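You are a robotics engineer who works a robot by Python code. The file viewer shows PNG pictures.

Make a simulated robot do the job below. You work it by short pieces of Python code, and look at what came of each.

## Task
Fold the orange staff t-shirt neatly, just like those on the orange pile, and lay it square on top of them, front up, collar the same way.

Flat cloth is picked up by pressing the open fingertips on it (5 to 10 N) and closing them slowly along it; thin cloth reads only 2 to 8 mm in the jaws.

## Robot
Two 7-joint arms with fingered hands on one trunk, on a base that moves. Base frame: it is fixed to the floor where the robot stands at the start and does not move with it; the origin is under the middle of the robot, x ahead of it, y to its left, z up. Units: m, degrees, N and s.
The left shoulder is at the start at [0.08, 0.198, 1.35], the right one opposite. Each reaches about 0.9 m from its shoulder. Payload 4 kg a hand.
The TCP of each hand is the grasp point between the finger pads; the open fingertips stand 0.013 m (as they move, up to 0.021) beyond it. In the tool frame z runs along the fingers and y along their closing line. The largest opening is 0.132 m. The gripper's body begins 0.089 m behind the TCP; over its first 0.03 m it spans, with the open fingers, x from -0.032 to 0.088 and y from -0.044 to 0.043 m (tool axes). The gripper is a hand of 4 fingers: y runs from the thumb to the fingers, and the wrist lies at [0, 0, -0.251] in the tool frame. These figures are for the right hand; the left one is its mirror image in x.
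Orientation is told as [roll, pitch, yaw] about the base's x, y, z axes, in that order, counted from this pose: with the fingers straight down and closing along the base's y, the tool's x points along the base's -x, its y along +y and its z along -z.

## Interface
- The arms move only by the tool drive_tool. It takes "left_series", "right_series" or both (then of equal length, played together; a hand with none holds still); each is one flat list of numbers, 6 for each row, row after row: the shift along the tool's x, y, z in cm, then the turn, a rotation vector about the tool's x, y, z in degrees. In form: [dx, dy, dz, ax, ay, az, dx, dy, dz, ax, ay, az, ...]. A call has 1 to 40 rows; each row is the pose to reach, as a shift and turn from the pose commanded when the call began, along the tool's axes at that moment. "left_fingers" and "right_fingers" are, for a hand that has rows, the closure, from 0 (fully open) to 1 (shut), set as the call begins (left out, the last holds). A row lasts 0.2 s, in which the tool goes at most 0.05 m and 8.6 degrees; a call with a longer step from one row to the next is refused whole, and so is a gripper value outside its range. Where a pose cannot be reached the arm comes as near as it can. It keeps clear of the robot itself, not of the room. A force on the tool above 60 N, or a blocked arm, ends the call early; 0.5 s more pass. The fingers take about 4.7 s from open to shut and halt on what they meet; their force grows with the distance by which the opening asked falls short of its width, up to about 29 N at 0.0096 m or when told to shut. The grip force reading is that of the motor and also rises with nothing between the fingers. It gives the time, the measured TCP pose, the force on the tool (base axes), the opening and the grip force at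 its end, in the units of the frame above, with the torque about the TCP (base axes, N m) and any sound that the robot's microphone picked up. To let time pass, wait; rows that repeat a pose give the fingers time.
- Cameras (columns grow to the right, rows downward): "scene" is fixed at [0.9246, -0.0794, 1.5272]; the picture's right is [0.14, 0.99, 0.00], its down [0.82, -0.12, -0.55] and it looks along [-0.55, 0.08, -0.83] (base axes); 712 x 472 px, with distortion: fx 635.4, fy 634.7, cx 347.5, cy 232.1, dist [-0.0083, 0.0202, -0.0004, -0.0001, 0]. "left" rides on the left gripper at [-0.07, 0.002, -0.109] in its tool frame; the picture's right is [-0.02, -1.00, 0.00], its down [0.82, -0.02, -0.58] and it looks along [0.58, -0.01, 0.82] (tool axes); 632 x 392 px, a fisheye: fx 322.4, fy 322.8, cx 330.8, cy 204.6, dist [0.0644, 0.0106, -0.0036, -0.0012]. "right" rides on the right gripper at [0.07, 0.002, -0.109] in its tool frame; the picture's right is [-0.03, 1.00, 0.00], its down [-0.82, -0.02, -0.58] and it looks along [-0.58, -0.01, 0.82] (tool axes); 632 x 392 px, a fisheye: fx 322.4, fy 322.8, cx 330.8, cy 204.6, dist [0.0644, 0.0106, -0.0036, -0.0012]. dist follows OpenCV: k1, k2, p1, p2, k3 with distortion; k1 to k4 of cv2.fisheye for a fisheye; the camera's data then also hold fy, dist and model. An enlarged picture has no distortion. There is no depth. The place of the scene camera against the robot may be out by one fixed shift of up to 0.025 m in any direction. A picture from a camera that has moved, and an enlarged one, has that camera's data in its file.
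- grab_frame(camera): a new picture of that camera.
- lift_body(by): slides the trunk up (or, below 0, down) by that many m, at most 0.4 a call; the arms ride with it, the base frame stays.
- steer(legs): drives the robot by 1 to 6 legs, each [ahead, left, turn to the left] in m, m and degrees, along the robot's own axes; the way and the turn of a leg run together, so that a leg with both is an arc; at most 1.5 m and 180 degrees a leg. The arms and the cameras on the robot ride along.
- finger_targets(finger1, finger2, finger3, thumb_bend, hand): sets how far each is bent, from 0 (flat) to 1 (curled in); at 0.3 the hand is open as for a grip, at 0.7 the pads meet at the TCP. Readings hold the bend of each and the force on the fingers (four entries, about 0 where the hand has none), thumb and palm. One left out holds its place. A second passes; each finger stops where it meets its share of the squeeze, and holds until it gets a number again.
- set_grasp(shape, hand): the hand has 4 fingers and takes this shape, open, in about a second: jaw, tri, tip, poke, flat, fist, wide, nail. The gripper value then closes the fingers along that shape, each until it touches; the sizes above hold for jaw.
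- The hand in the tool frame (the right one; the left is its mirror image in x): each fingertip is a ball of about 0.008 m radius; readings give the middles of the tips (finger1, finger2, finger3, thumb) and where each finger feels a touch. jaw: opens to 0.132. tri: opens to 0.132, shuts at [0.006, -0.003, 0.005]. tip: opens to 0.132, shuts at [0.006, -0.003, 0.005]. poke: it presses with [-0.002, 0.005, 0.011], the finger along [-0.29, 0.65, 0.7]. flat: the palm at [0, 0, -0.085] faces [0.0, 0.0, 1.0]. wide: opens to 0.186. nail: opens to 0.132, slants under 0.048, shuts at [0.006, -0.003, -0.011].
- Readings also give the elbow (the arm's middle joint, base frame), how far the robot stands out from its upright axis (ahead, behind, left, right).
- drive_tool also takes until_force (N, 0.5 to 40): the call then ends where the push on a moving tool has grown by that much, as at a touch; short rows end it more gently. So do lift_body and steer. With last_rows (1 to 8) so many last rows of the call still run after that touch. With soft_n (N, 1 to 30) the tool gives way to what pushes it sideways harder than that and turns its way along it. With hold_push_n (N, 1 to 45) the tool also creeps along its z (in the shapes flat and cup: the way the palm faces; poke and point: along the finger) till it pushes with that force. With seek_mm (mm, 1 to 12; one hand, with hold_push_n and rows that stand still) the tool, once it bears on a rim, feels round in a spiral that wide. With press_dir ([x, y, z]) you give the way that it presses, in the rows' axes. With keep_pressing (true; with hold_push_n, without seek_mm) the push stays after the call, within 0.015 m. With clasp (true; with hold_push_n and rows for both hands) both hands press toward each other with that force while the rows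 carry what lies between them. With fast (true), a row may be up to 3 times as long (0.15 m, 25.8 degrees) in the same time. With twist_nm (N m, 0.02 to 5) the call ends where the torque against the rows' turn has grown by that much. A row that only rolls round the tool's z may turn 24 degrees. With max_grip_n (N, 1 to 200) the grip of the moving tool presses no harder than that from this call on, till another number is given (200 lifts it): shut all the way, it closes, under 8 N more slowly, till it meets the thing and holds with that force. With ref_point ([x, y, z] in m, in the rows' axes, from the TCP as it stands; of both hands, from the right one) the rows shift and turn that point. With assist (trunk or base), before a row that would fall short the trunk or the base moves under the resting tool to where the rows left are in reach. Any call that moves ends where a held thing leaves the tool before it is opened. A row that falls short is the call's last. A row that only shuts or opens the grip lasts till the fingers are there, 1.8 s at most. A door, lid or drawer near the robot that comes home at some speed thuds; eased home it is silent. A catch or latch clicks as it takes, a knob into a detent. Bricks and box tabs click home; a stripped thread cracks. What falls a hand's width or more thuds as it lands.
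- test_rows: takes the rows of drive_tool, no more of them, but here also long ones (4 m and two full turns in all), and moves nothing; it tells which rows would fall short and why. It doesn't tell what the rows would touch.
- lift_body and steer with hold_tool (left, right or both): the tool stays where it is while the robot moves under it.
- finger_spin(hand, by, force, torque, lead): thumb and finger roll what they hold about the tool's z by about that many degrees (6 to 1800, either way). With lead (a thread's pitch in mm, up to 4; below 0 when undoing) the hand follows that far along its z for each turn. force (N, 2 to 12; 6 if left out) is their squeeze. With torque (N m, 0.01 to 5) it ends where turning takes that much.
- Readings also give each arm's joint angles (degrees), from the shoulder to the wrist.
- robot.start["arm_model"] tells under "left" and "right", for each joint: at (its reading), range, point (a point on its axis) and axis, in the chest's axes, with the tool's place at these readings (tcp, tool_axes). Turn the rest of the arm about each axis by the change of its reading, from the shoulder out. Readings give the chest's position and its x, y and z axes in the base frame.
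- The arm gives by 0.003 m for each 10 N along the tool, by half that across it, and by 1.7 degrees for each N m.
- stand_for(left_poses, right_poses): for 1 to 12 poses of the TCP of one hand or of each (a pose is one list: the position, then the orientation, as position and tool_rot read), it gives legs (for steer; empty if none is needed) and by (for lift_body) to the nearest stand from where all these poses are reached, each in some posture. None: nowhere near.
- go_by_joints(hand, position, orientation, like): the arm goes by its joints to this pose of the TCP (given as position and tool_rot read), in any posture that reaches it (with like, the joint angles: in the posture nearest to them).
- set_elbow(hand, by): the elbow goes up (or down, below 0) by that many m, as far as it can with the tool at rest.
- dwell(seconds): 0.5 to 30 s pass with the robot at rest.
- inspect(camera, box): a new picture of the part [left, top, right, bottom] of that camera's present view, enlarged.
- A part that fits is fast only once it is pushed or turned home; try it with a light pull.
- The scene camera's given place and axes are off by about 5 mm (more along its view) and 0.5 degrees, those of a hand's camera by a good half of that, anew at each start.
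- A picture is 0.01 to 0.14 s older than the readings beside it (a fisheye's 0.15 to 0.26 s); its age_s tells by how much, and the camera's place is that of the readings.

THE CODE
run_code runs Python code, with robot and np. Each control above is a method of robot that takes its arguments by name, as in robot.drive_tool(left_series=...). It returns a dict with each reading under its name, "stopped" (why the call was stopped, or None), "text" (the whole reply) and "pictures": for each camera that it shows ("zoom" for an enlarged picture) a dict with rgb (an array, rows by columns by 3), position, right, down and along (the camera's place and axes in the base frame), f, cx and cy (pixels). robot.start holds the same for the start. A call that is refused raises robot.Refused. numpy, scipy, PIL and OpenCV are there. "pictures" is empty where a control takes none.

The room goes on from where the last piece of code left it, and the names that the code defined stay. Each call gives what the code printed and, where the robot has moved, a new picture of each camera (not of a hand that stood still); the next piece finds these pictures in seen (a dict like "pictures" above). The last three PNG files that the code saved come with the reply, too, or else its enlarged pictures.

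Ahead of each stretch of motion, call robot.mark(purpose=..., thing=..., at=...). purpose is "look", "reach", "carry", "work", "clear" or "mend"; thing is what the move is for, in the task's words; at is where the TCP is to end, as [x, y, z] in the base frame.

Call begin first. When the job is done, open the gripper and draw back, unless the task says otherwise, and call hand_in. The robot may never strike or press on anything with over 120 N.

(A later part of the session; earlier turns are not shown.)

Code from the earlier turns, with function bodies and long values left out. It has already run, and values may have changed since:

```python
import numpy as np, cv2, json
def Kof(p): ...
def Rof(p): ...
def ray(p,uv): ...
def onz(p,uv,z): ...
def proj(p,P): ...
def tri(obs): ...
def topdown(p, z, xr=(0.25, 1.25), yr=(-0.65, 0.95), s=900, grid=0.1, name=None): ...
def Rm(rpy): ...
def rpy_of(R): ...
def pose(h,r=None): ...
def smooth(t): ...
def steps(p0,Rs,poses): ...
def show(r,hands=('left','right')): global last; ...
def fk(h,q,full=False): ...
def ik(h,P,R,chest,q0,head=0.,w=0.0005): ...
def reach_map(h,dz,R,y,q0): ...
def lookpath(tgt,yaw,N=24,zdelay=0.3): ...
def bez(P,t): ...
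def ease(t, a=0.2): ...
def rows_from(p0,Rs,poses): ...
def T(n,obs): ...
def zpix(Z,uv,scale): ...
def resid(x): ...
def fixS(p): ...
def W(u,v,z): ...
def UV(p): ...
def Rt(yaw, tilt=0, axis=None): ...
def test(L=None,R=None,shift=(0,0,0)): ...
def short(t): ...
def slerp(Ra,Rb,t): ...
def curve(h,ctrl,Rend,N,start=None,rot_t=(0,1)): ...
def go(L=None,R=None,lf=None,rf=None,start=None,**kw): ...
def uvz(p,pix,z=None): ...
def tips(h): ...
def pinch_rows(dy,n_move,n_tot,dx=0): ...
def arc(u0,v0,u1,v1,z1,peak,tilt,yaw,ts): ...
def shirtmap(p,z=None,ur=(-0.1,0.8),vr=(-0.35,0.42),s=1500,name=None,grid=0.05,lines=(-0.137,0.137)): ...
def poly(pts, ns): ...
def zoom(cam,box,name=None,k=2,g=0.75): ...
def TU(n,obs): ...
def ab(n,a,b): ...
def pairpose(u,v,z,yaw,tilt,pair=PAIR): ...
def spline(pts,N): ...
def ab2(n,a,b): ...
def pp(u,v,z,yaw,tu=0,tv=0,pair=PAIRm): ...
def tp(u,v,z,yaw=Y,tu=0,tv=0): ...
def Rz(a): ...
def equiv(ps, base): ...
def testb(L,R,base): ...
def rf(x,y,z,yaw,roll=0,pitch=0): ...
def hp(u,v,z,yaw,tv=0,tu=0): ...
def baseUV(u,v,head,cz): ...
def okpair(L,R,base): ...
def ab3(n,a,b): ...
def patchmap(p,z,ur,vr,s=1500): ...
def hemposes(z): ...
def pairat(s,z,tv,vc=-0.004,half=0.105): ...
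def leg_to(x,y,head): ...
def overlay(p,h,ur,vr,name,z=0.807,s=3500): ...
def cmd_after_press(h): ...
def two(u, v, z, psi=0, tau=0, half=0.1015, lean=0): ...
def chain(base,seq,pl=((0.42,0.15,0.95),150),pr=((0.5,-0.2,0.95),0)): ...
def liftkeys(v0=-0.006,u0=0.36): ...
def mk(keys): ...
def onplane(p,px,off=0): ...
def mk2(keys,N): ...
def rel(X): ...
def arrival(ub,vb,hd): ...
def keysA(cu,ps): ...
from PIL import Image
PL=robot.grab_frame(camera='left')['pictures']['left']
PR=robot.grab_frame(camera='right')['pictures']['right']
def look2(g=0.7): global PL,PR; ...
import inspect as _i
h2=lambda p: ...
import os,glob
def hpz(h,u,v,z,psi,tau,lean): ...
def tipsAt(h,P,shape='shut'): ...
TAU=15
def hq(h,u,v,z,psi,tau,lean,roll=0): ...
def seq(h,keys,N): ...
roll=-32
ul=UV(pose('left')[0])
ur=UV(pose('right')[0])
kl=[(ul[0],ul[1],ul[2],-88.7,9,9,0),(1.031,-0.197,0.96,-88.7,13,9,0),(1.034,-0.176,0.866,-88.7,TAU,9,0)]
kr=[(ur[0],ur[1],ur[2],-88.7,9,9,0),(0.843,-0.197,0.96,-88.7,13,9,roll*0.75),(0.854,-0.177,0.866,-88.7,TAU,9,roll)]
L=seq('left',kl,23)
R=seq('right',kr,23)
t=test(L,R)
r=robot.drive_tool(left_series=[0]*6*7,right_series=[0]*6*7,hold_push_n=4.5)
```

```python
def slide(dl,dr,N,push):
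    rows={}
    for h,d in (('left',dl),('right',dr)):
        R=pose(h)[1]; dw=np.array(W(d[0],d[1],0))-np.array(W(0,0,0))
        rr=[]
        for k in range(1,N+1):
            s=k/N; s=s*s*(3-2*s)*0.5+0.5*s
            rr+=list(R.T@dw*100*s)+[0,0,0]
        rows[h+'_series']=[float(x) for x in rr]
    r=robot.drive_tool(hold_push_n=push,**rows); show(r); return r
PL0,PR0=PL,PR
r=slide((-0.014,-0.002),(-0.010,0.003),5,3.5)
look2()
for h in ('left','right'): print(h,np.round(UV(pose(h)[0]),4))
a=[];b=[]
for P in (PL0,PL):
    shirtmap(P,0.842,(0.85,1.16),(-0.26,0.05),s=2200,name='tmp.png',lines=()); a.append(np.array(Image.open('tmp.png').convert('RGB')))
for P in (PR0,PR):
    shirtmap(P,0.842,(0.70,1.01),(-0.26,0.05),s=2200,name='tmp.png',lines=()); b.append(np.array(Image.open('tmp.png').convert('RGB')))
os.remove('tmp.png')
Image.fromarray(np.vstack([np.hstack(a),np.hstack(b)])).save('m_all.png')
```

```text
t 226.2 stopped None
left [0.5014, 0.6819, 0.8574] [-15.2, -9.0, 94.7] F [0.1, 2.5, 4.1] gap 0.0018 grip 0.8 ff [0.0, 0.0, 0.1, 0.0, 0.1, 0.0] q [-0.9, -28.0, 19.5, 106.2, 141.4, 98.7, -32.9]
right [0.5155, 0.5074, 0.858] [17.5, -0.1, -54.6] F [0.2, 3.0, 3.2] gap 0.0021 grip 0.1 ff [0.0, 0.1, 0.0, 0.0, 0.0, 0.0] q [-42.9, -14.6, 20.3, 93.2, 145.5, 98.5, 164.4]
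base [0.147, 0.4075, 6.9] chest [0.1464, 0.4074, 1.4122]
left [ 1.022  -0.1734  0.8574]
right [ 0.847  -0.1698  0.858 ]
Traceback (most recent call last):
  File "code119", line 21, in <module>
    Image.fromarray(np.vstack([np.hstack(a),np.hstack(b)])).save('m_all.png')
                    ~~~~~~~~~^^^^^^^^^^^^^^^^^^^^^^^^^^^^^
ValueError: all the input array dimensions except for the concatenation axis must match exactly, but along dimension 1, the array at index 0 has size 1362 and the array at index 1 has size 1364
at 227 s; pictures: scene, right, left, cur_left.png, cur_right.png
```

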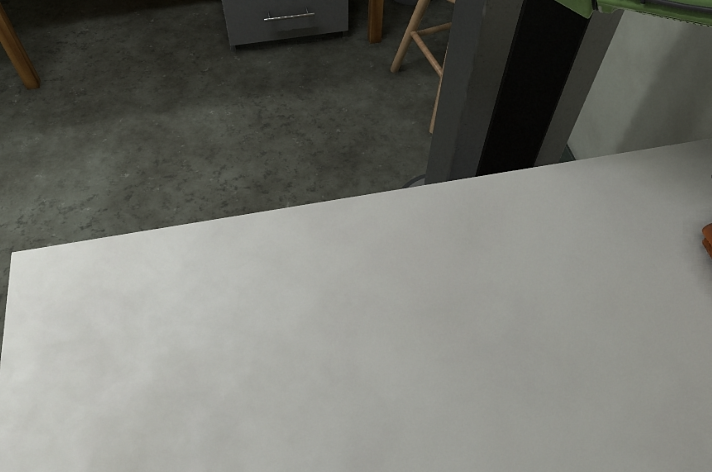

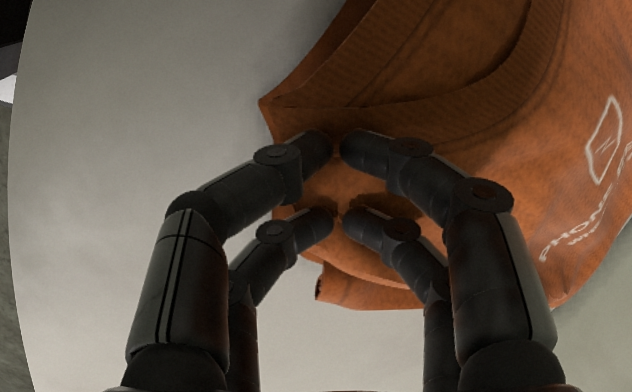

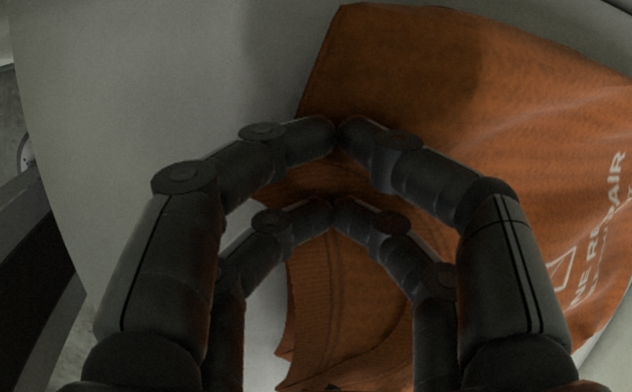

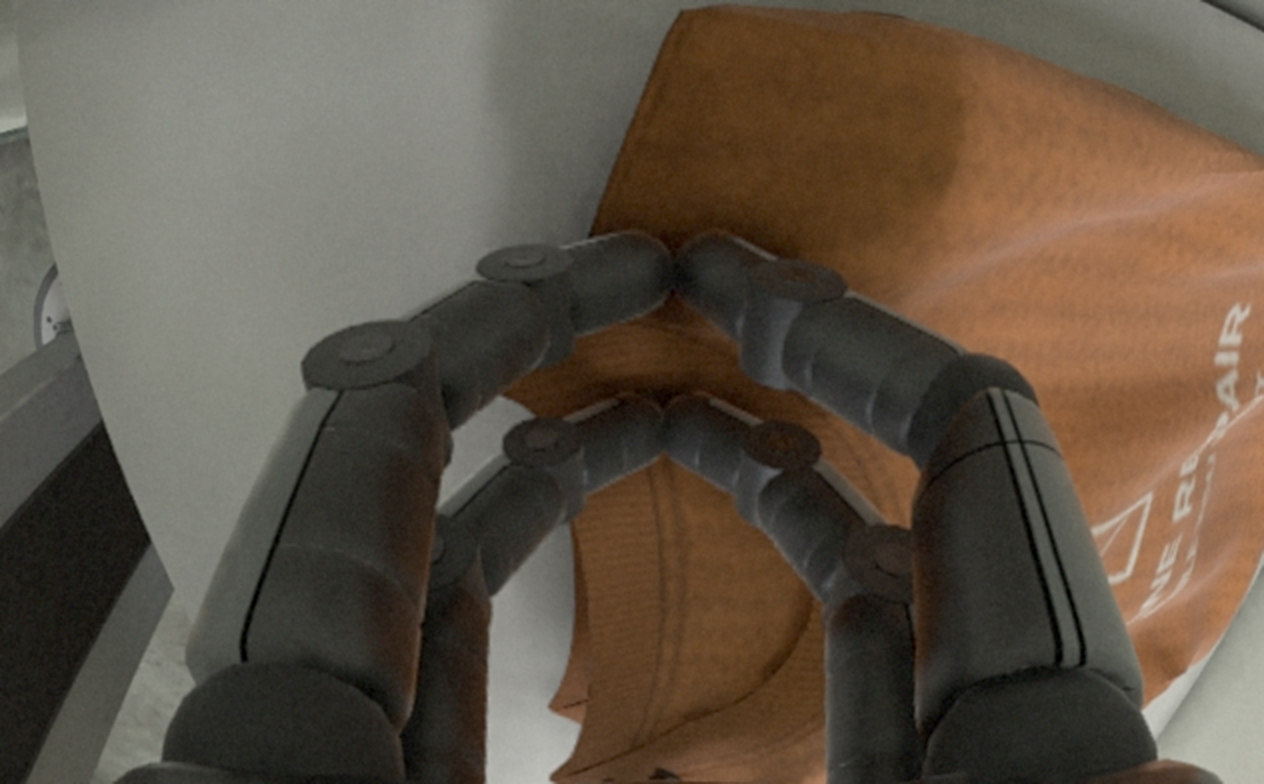

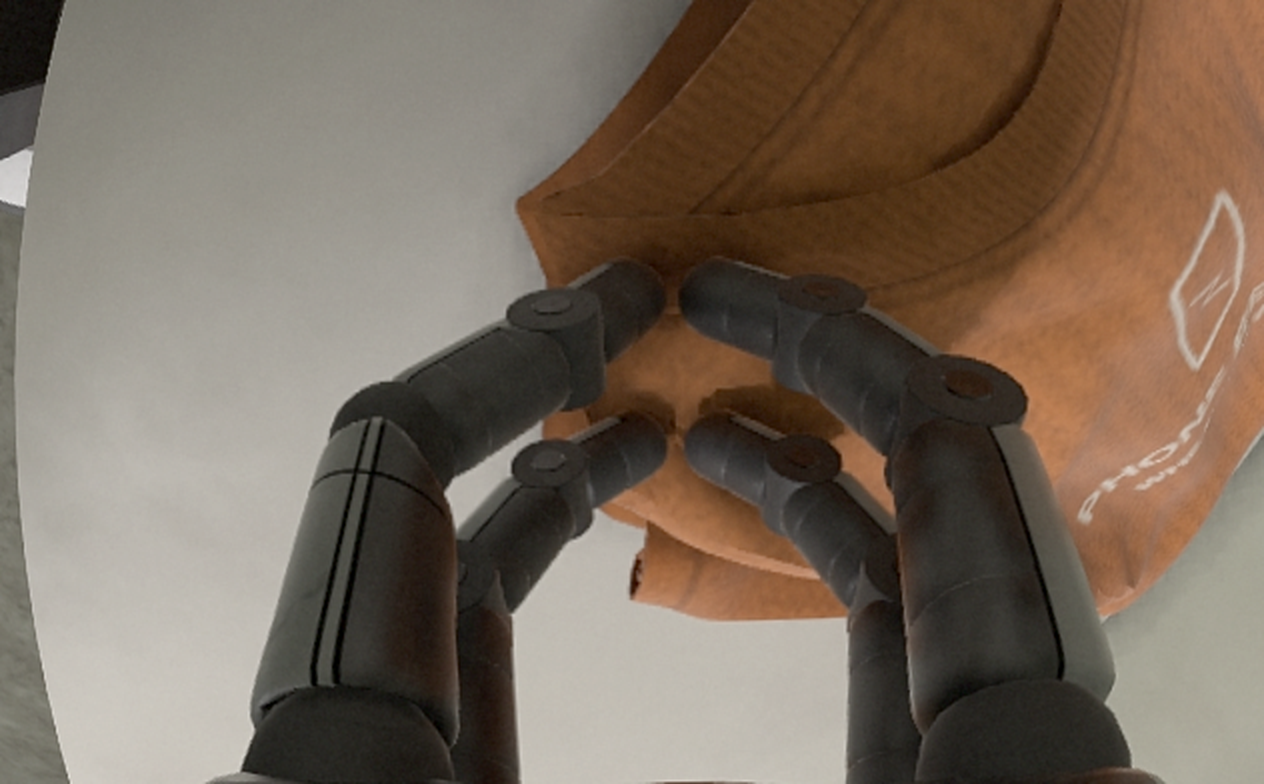

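```python
Image.fromarray(np.hstack(a)).save('m_L.png'); Image.fromarray(np.hstack(b)).save('m_R.png')
for P,sh,hem,pt in ((PL0,(345,19),None,(275,362)),(PL,(341,5),None,(275,354))):
    print('Lsh',np.round(uvz(P,sh,0.846),4),'pile R tip',np.round(uvz(P,pt,0.835),4))
for P,hem,pt,rs in ((PR0,(309,305),(257,120),(300,267)),(PR,(315,299),(258,104),(301,254))):
    print('hem',np.round(uvz(P,hem,0.842),4),'pile R tip',np.round(uvz(P,pt,0.835),4),'pile sh',np.round(uvz(P,rs,0.83),4))
zoom('scene',[662,165,712,275],name='z_scene.png',k=1)
```

```text
Lsh [[ 1.1011 -0.1649]] pile R tip [[ 0.9051 -0.205 ]]
Lsh [[ 1.0936 -0.1673]] pile R tip [[ 0.9018 -0.2046]]
hem [[ 0.772  -0.1347]] pile R tip [[ 0.8635 -0.2064]] pile sh [[ 0.7903 -0.147 ]]
hem [[ 0.7692 -0.1299]] pile R tip [[ 0.8613 -0.2054]] pile sh [[ 0.7912 -0.1476]]
at 230 s; pictures: m_L.png, m_R.png, z_scene.png
```

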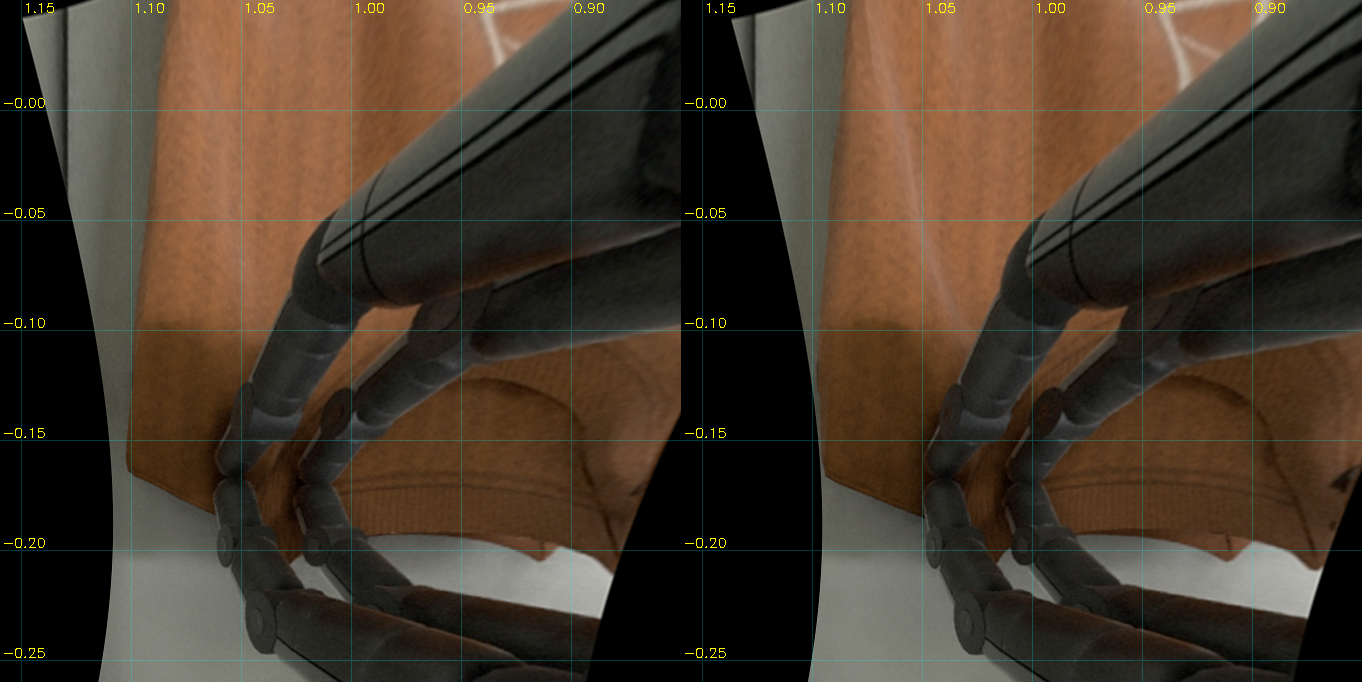

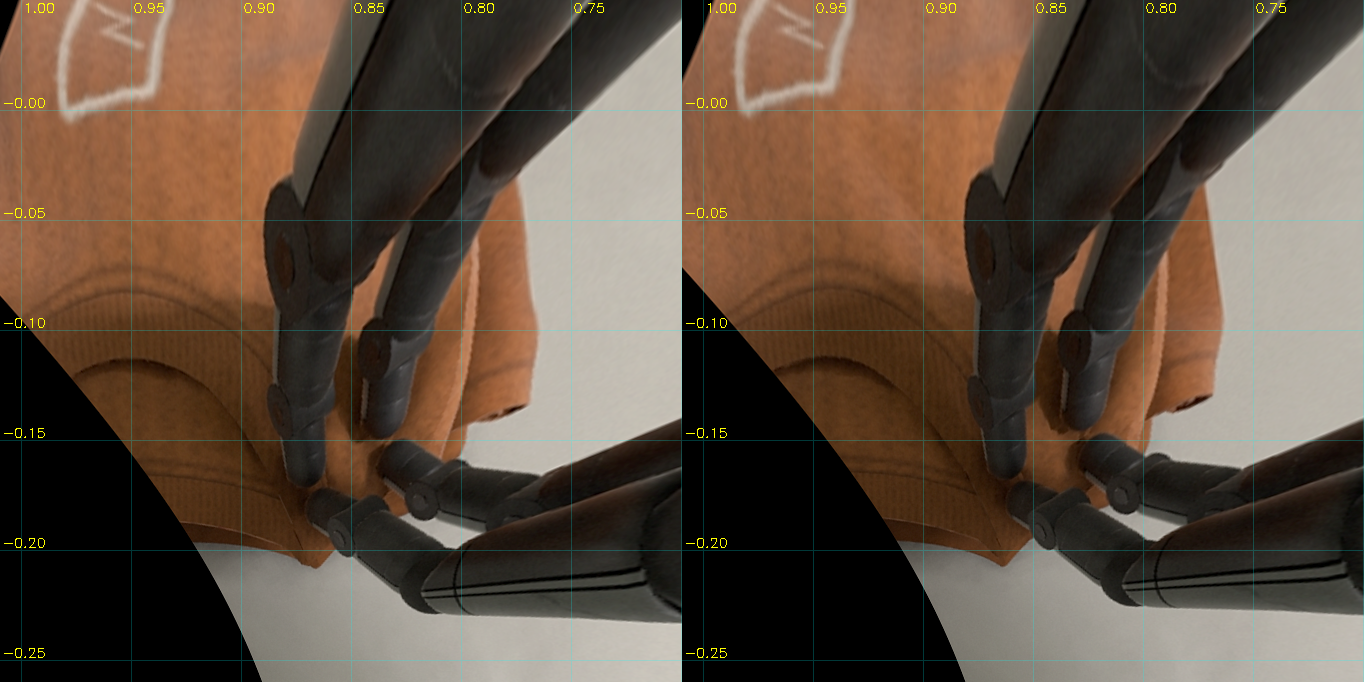

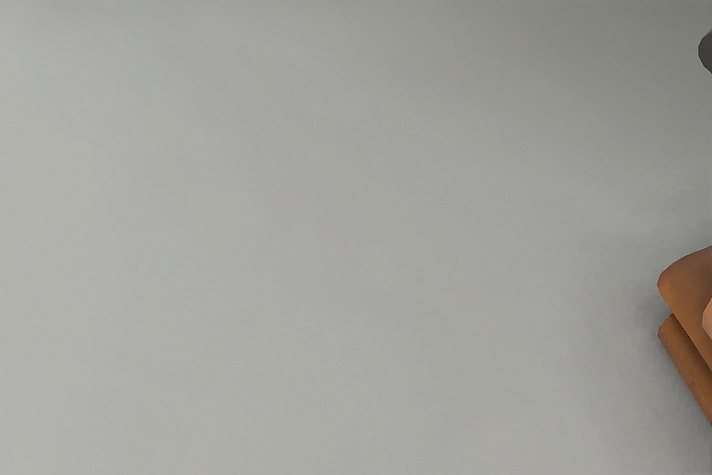

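```python
X1=zoom('left',[400,0,520,60],name='z_1.png',k=2,g=0.55)
X2=zoom('left',[480,0,632,110],name='z_2.png',k=2,g=0.55)
X3=zoom('right',[285,245,435,330],name='z_3.png',k=2,g=0.6)
```

```text
at 231 s; pictures: z_1.png, z_2.png, z_3.png
```

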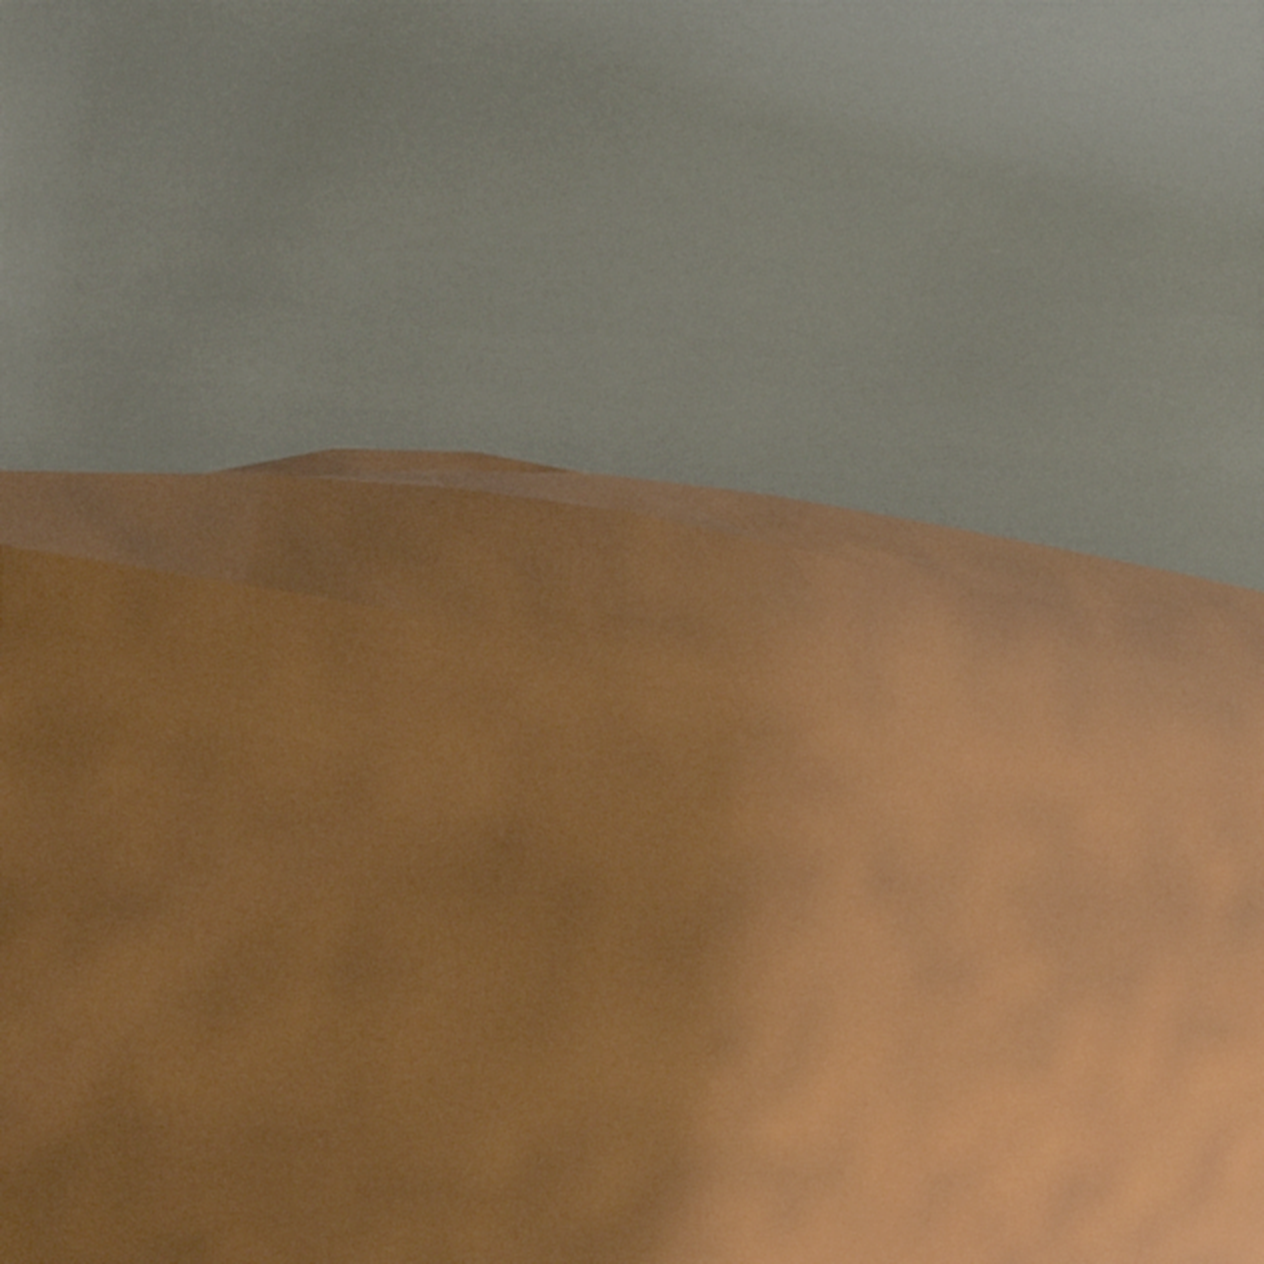

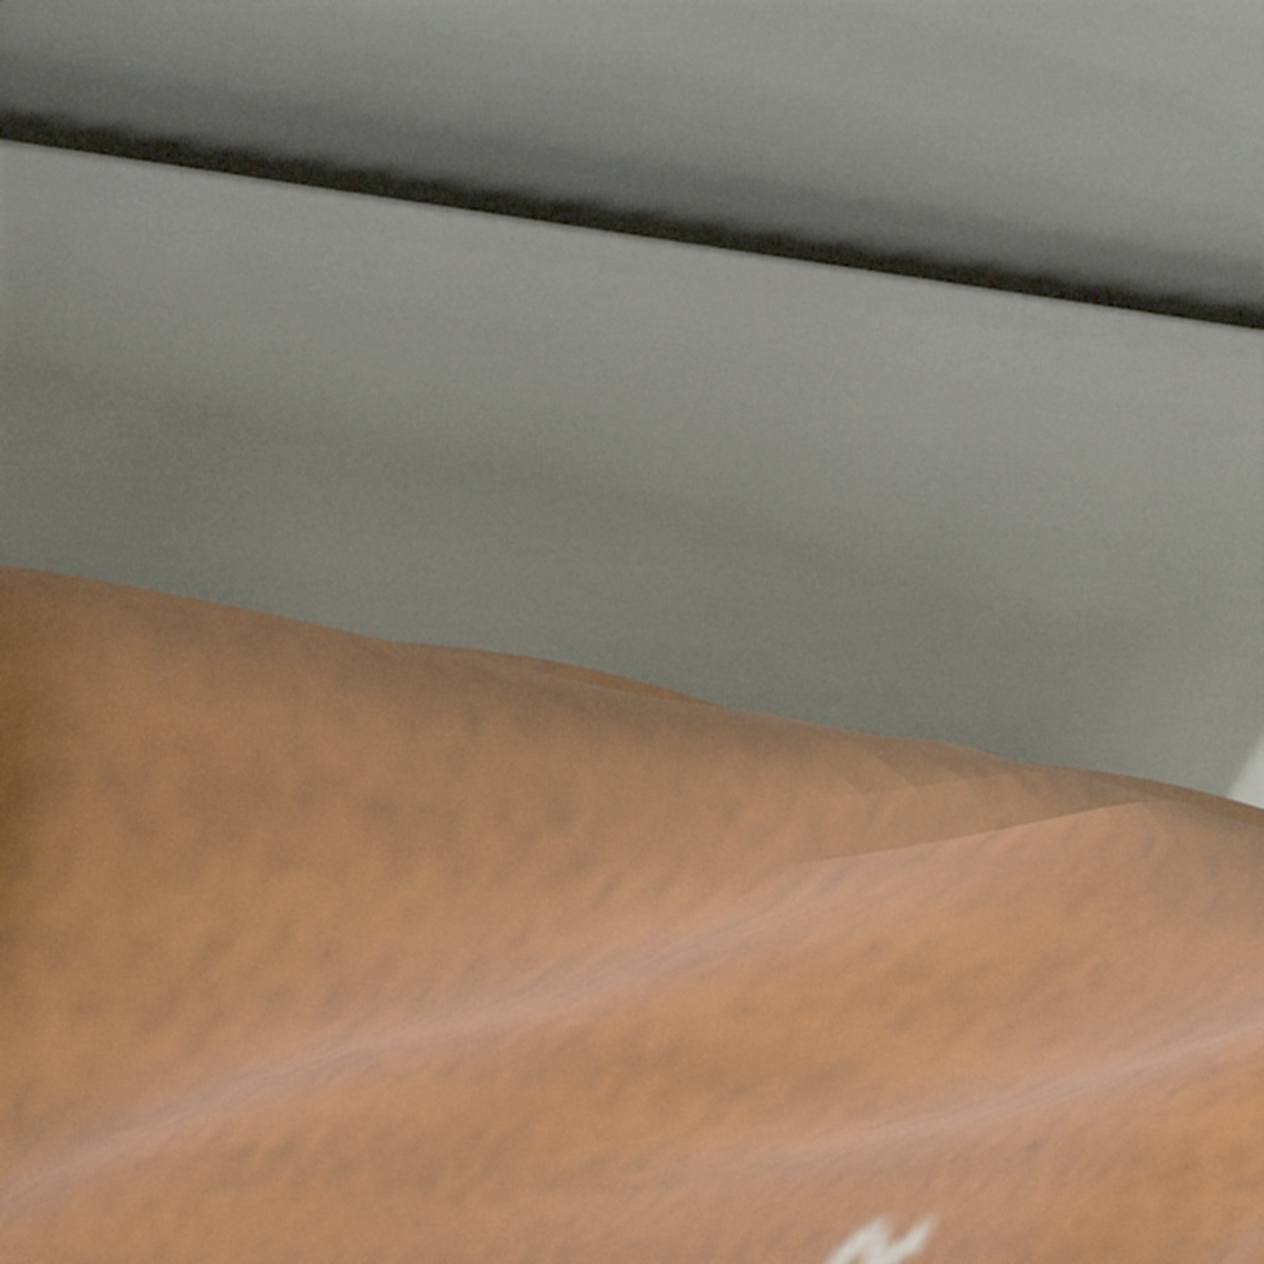

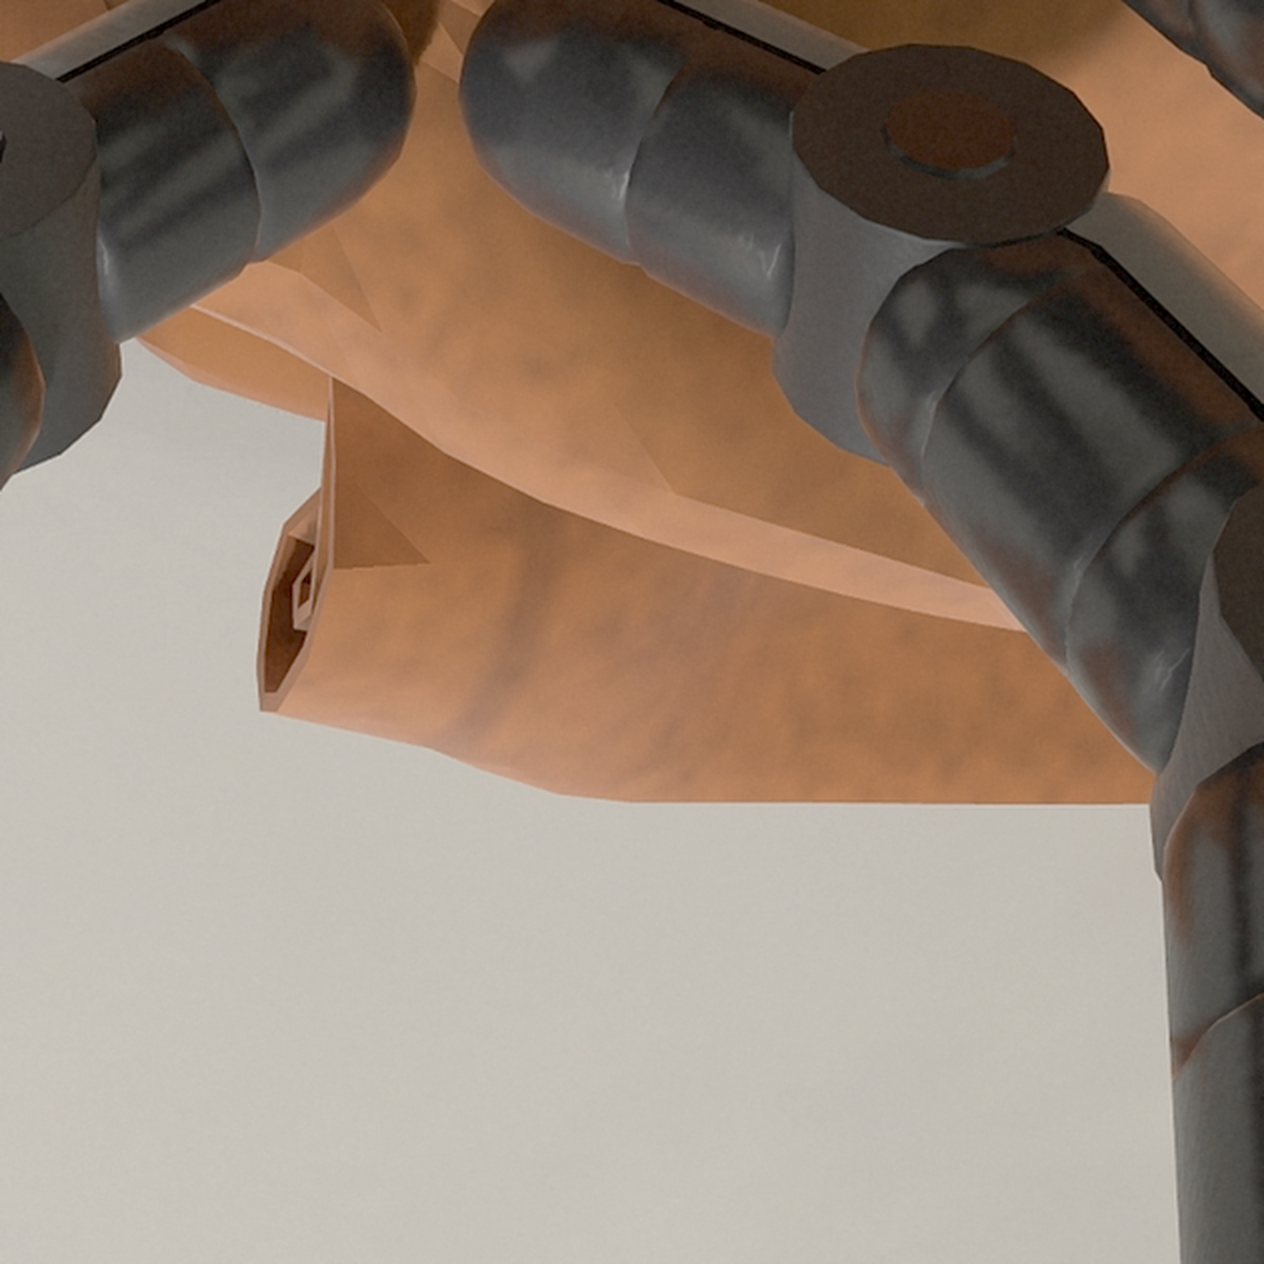

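```python
r=slide((-0.010,-0.001),(-0.005,0.0),4,3.5)
for h in ('left','right'): print(h,np.round(UV(pose(h)[0]),4))
look2()
ul=UV(pose('left')[0]); ur=UV(pose('right')[0])
kl=[(ul[0],ul[1],ul[2],-88.7,TAU,9,0),(ul[0]-0.002,ul[1]-0.004,0.92,-88.7,14,9,0),(1.025,-0.13,1.10,-88.7,12,9,0)]
kr=[(ur[0],ur[1],ur[2],-88.7,TAU,9,roll),(ur[0]-0.004,ur[1]-0.004,0.92,-88.7,14,9,roll),(0.81,-0.13,1.10,-88.7,12,9,-10)]
L=seq('left',kl,14); R=seq('right',kr,14)
print([round(float(UV(x[0])[2]),3) for x in L]); print(test(L,R))
```

```text
t 232.7 stopped None
left [0.5007, 0.6722, 0.8571] [-15.2, -9.0, 94.7] F [1.4, 2.6, 4.0] gap 0.0018 grip 1.3 ff [0.0, 0.0, 0.0, 0.0, 0.0, 0.0] q [-3.2, -28.3, 19.4, 106.4, 140.6, 99.0, -30.6]
right [0.5154, 0.503, 0.857] [17.5, -0.1, -54.6] F [0.1, 3.7, 4.4] gap 0.0021 grip 0.0 ff [0.0, 0.0, 0.0, 0.0, 0.0, 0.1] q [-42.4, -15.2, 20.3, 93.7, 145.8, 98.1, 164.0]
base [0.147, 0.4075, 6.9] chest [0.1463, 0.4076, 1.4122]
left [ 1.0124 -0.1747  0.8571]
right [ 0.8426 -0.1702  0.857 ]
[0.859, 0.864, 0.87, 0.878, 0.889, 0.902, 0.92, 0.942, 0.968, 0.997, 1.028, 1.061, 1.09, 1.1]
every row is in reach
at 233 s; pictures: scene, right, left, cur_left.png, cur_right.png
```

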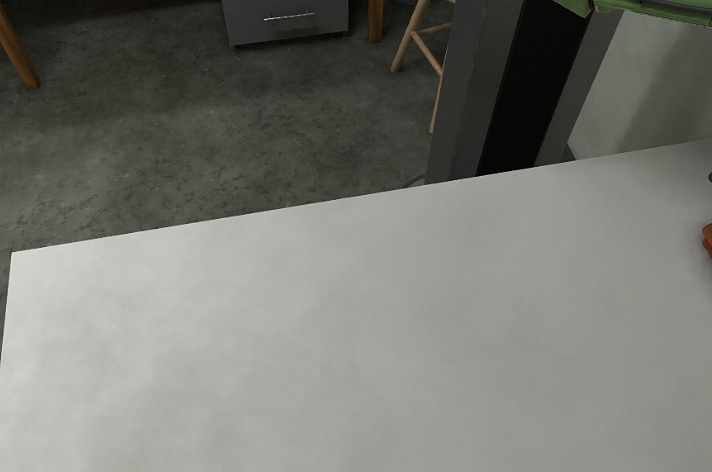

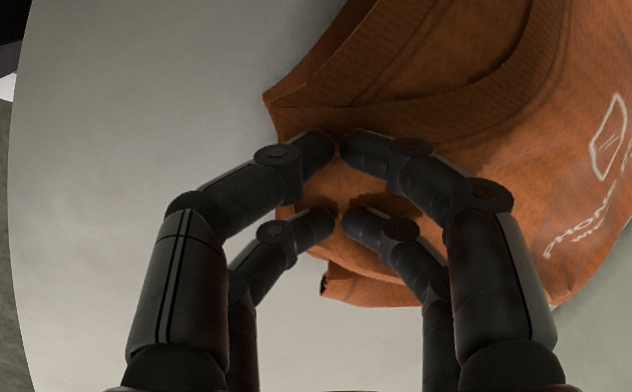

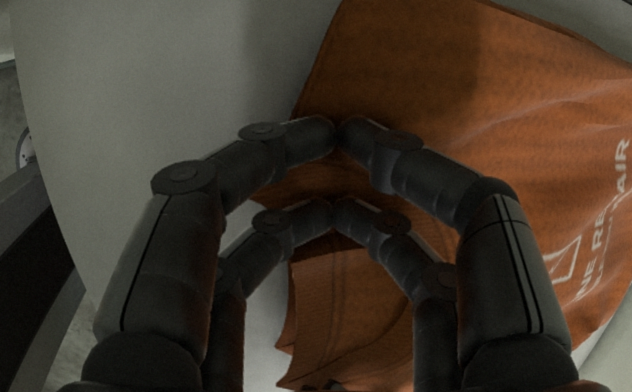

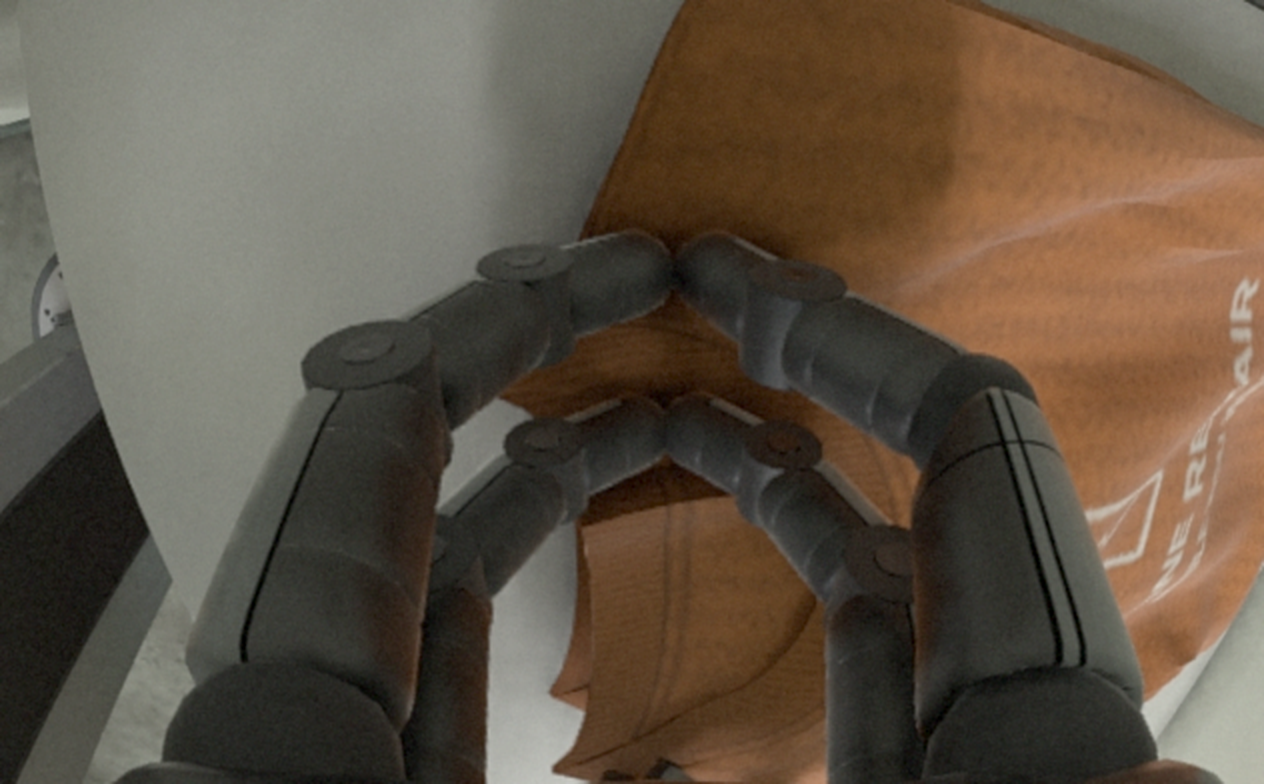

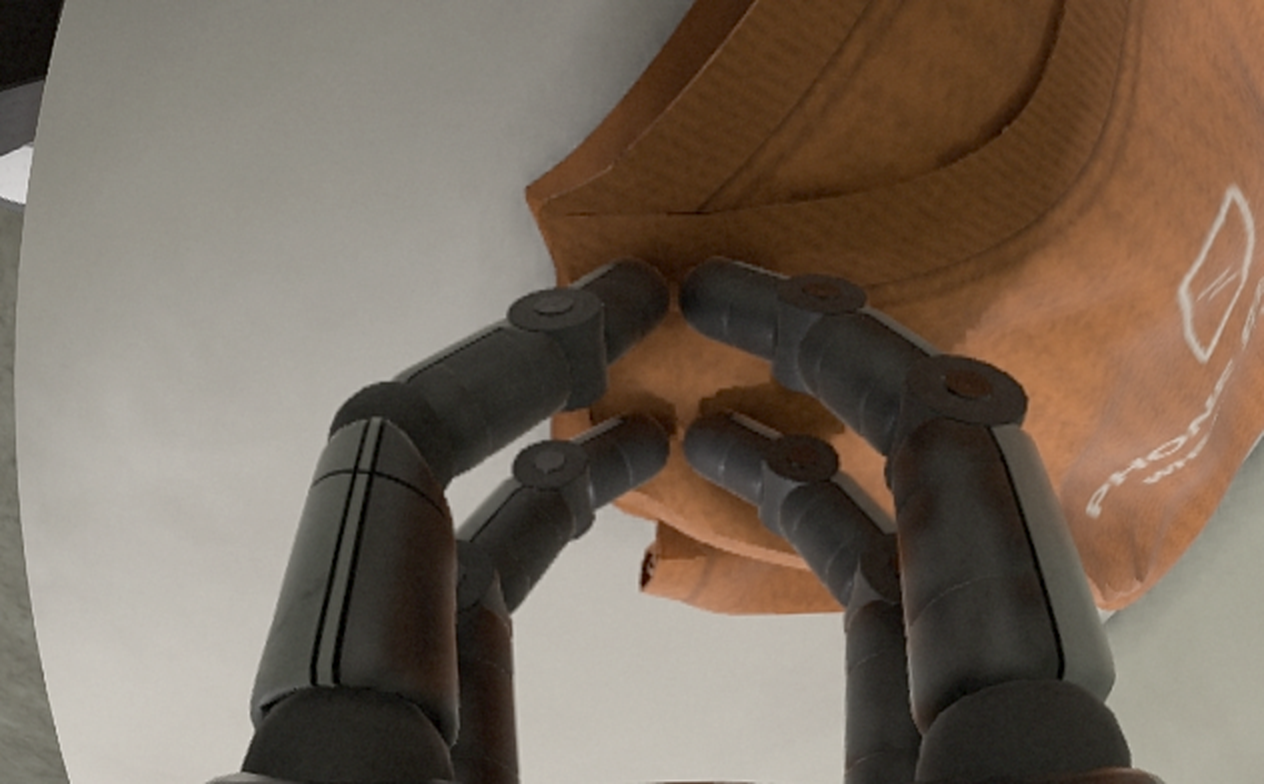

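```python
robot.mark(purpose='clear',thing='folded orange staff t-shirt on the pile',at=[float(x) for x in W(0.81,-0.13,1.10)])
def up(h,dzs):
    R=pose(h)[1]; rr=[]
    for dz in dzs: rr+=list(R.T@np.array([0,0,dz])*100)+[0,0,0]
    return [float(x) for x in rr]
r=robot.drive_tool(left_series=up('left',[0,0,0.003,0.012,0.025]),right_series=up('right',[0.004,0.012,0.019,0.023,0.025])); show(r)
ul=UV(pose('left')[0]); ur=UV(pose('right')[0])
kl=[(ul[0],ul[1],ul[2],-88.7,TAU,9,0),(1.016,-0.165,0.98,-88.7,14,9,0),(1.025,-0.13,1.10,-88.7,12,9,0)]
kr=[(ur[0],ur[1],ur[2],-88.7,TAU,9,roll),(0.83,-0.162,0.98,-88.7,14,9,roll*0.7),(0.81,-0.13,1.10,-88.7,12,9,-10)]
L=seq('left',kl,18); R=seq('right',kr,18)
t=test(L,R); print(t)
if 'every row' in t:
    r=go(L,R,lf=0.0,rf=0.0)
look2()
shirtmap(PL,0.846,(0.72,1.16),(-0.28,0.22),name='mapL.png',lines=())
```

```text
t 234.2 stopped stopped in row 5 (left hand): the held thing left the tool; the commanded pose is now the measured one
left [0.5003, 0.6713, 0.88] [-15.0, -9.0, 94.7] F [0.3, 0.6, 2.4] gap 0.0034 grip 0.0 ff [0.1, 0.0, 0.0, 0.0, 0.0, 0.0] q [-3.3, -29.7, 22.1, 109.0, 138.2, 104.4, -33.7]
right [0.5158, 0.501, 0.8805] [17.4, 0.0, -54.6] F [1.0, 1.4, -0.8] gap 0.0039 grip 0.0 ff [0.1, 0.1, 0.0, 0.1, 0.0, 0.1] q [-42.2, -16.5, 23.0, 96.2, 143.4, 103.6, 161.1]
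base [0.147, 0.4074, 6.9] chest [0.1471, 0.4069, 1.4121]
every row is in reach
t 238.6 stopped None
left [0.5449, 0.6876, 1.1002] [-12.3, -8.8, 94.6] F [0.8, 1.1, 0.4] gap 0.1313 grip 0.0 ff [0.0, 0.0, 0.0, 0.0, 0.0, 0.0] q [-0.6, -36.6, 77.6, 89.2, 100.0, 160.1, -78.6]
right [0.5578, 0.4729, 1.0997] [13.3, 6.7, -75.2] F [1.0, 0.5, -0.3] gap 0.1316 grip 0.0 ff [0.1, 0.0, 0.0, 0.0, 0.0, 0.0] q [-32.1, -24.9, 72.2, 83.2, 114.0, 155.4, 139.0]
base [0.147, 0.4075, 6.9] chest [0.1478, 0.4071, 1.4122]
["left joints allow a turn about the tool's z of: [110.0, -250.0]", "right joints allow a turn about the tool's z of: [40.0, -320.0]", 'stops so far: 1']
at 239 s; pictures: scene, right, left, cur_left.png, cur_right.png, mapL.png
```

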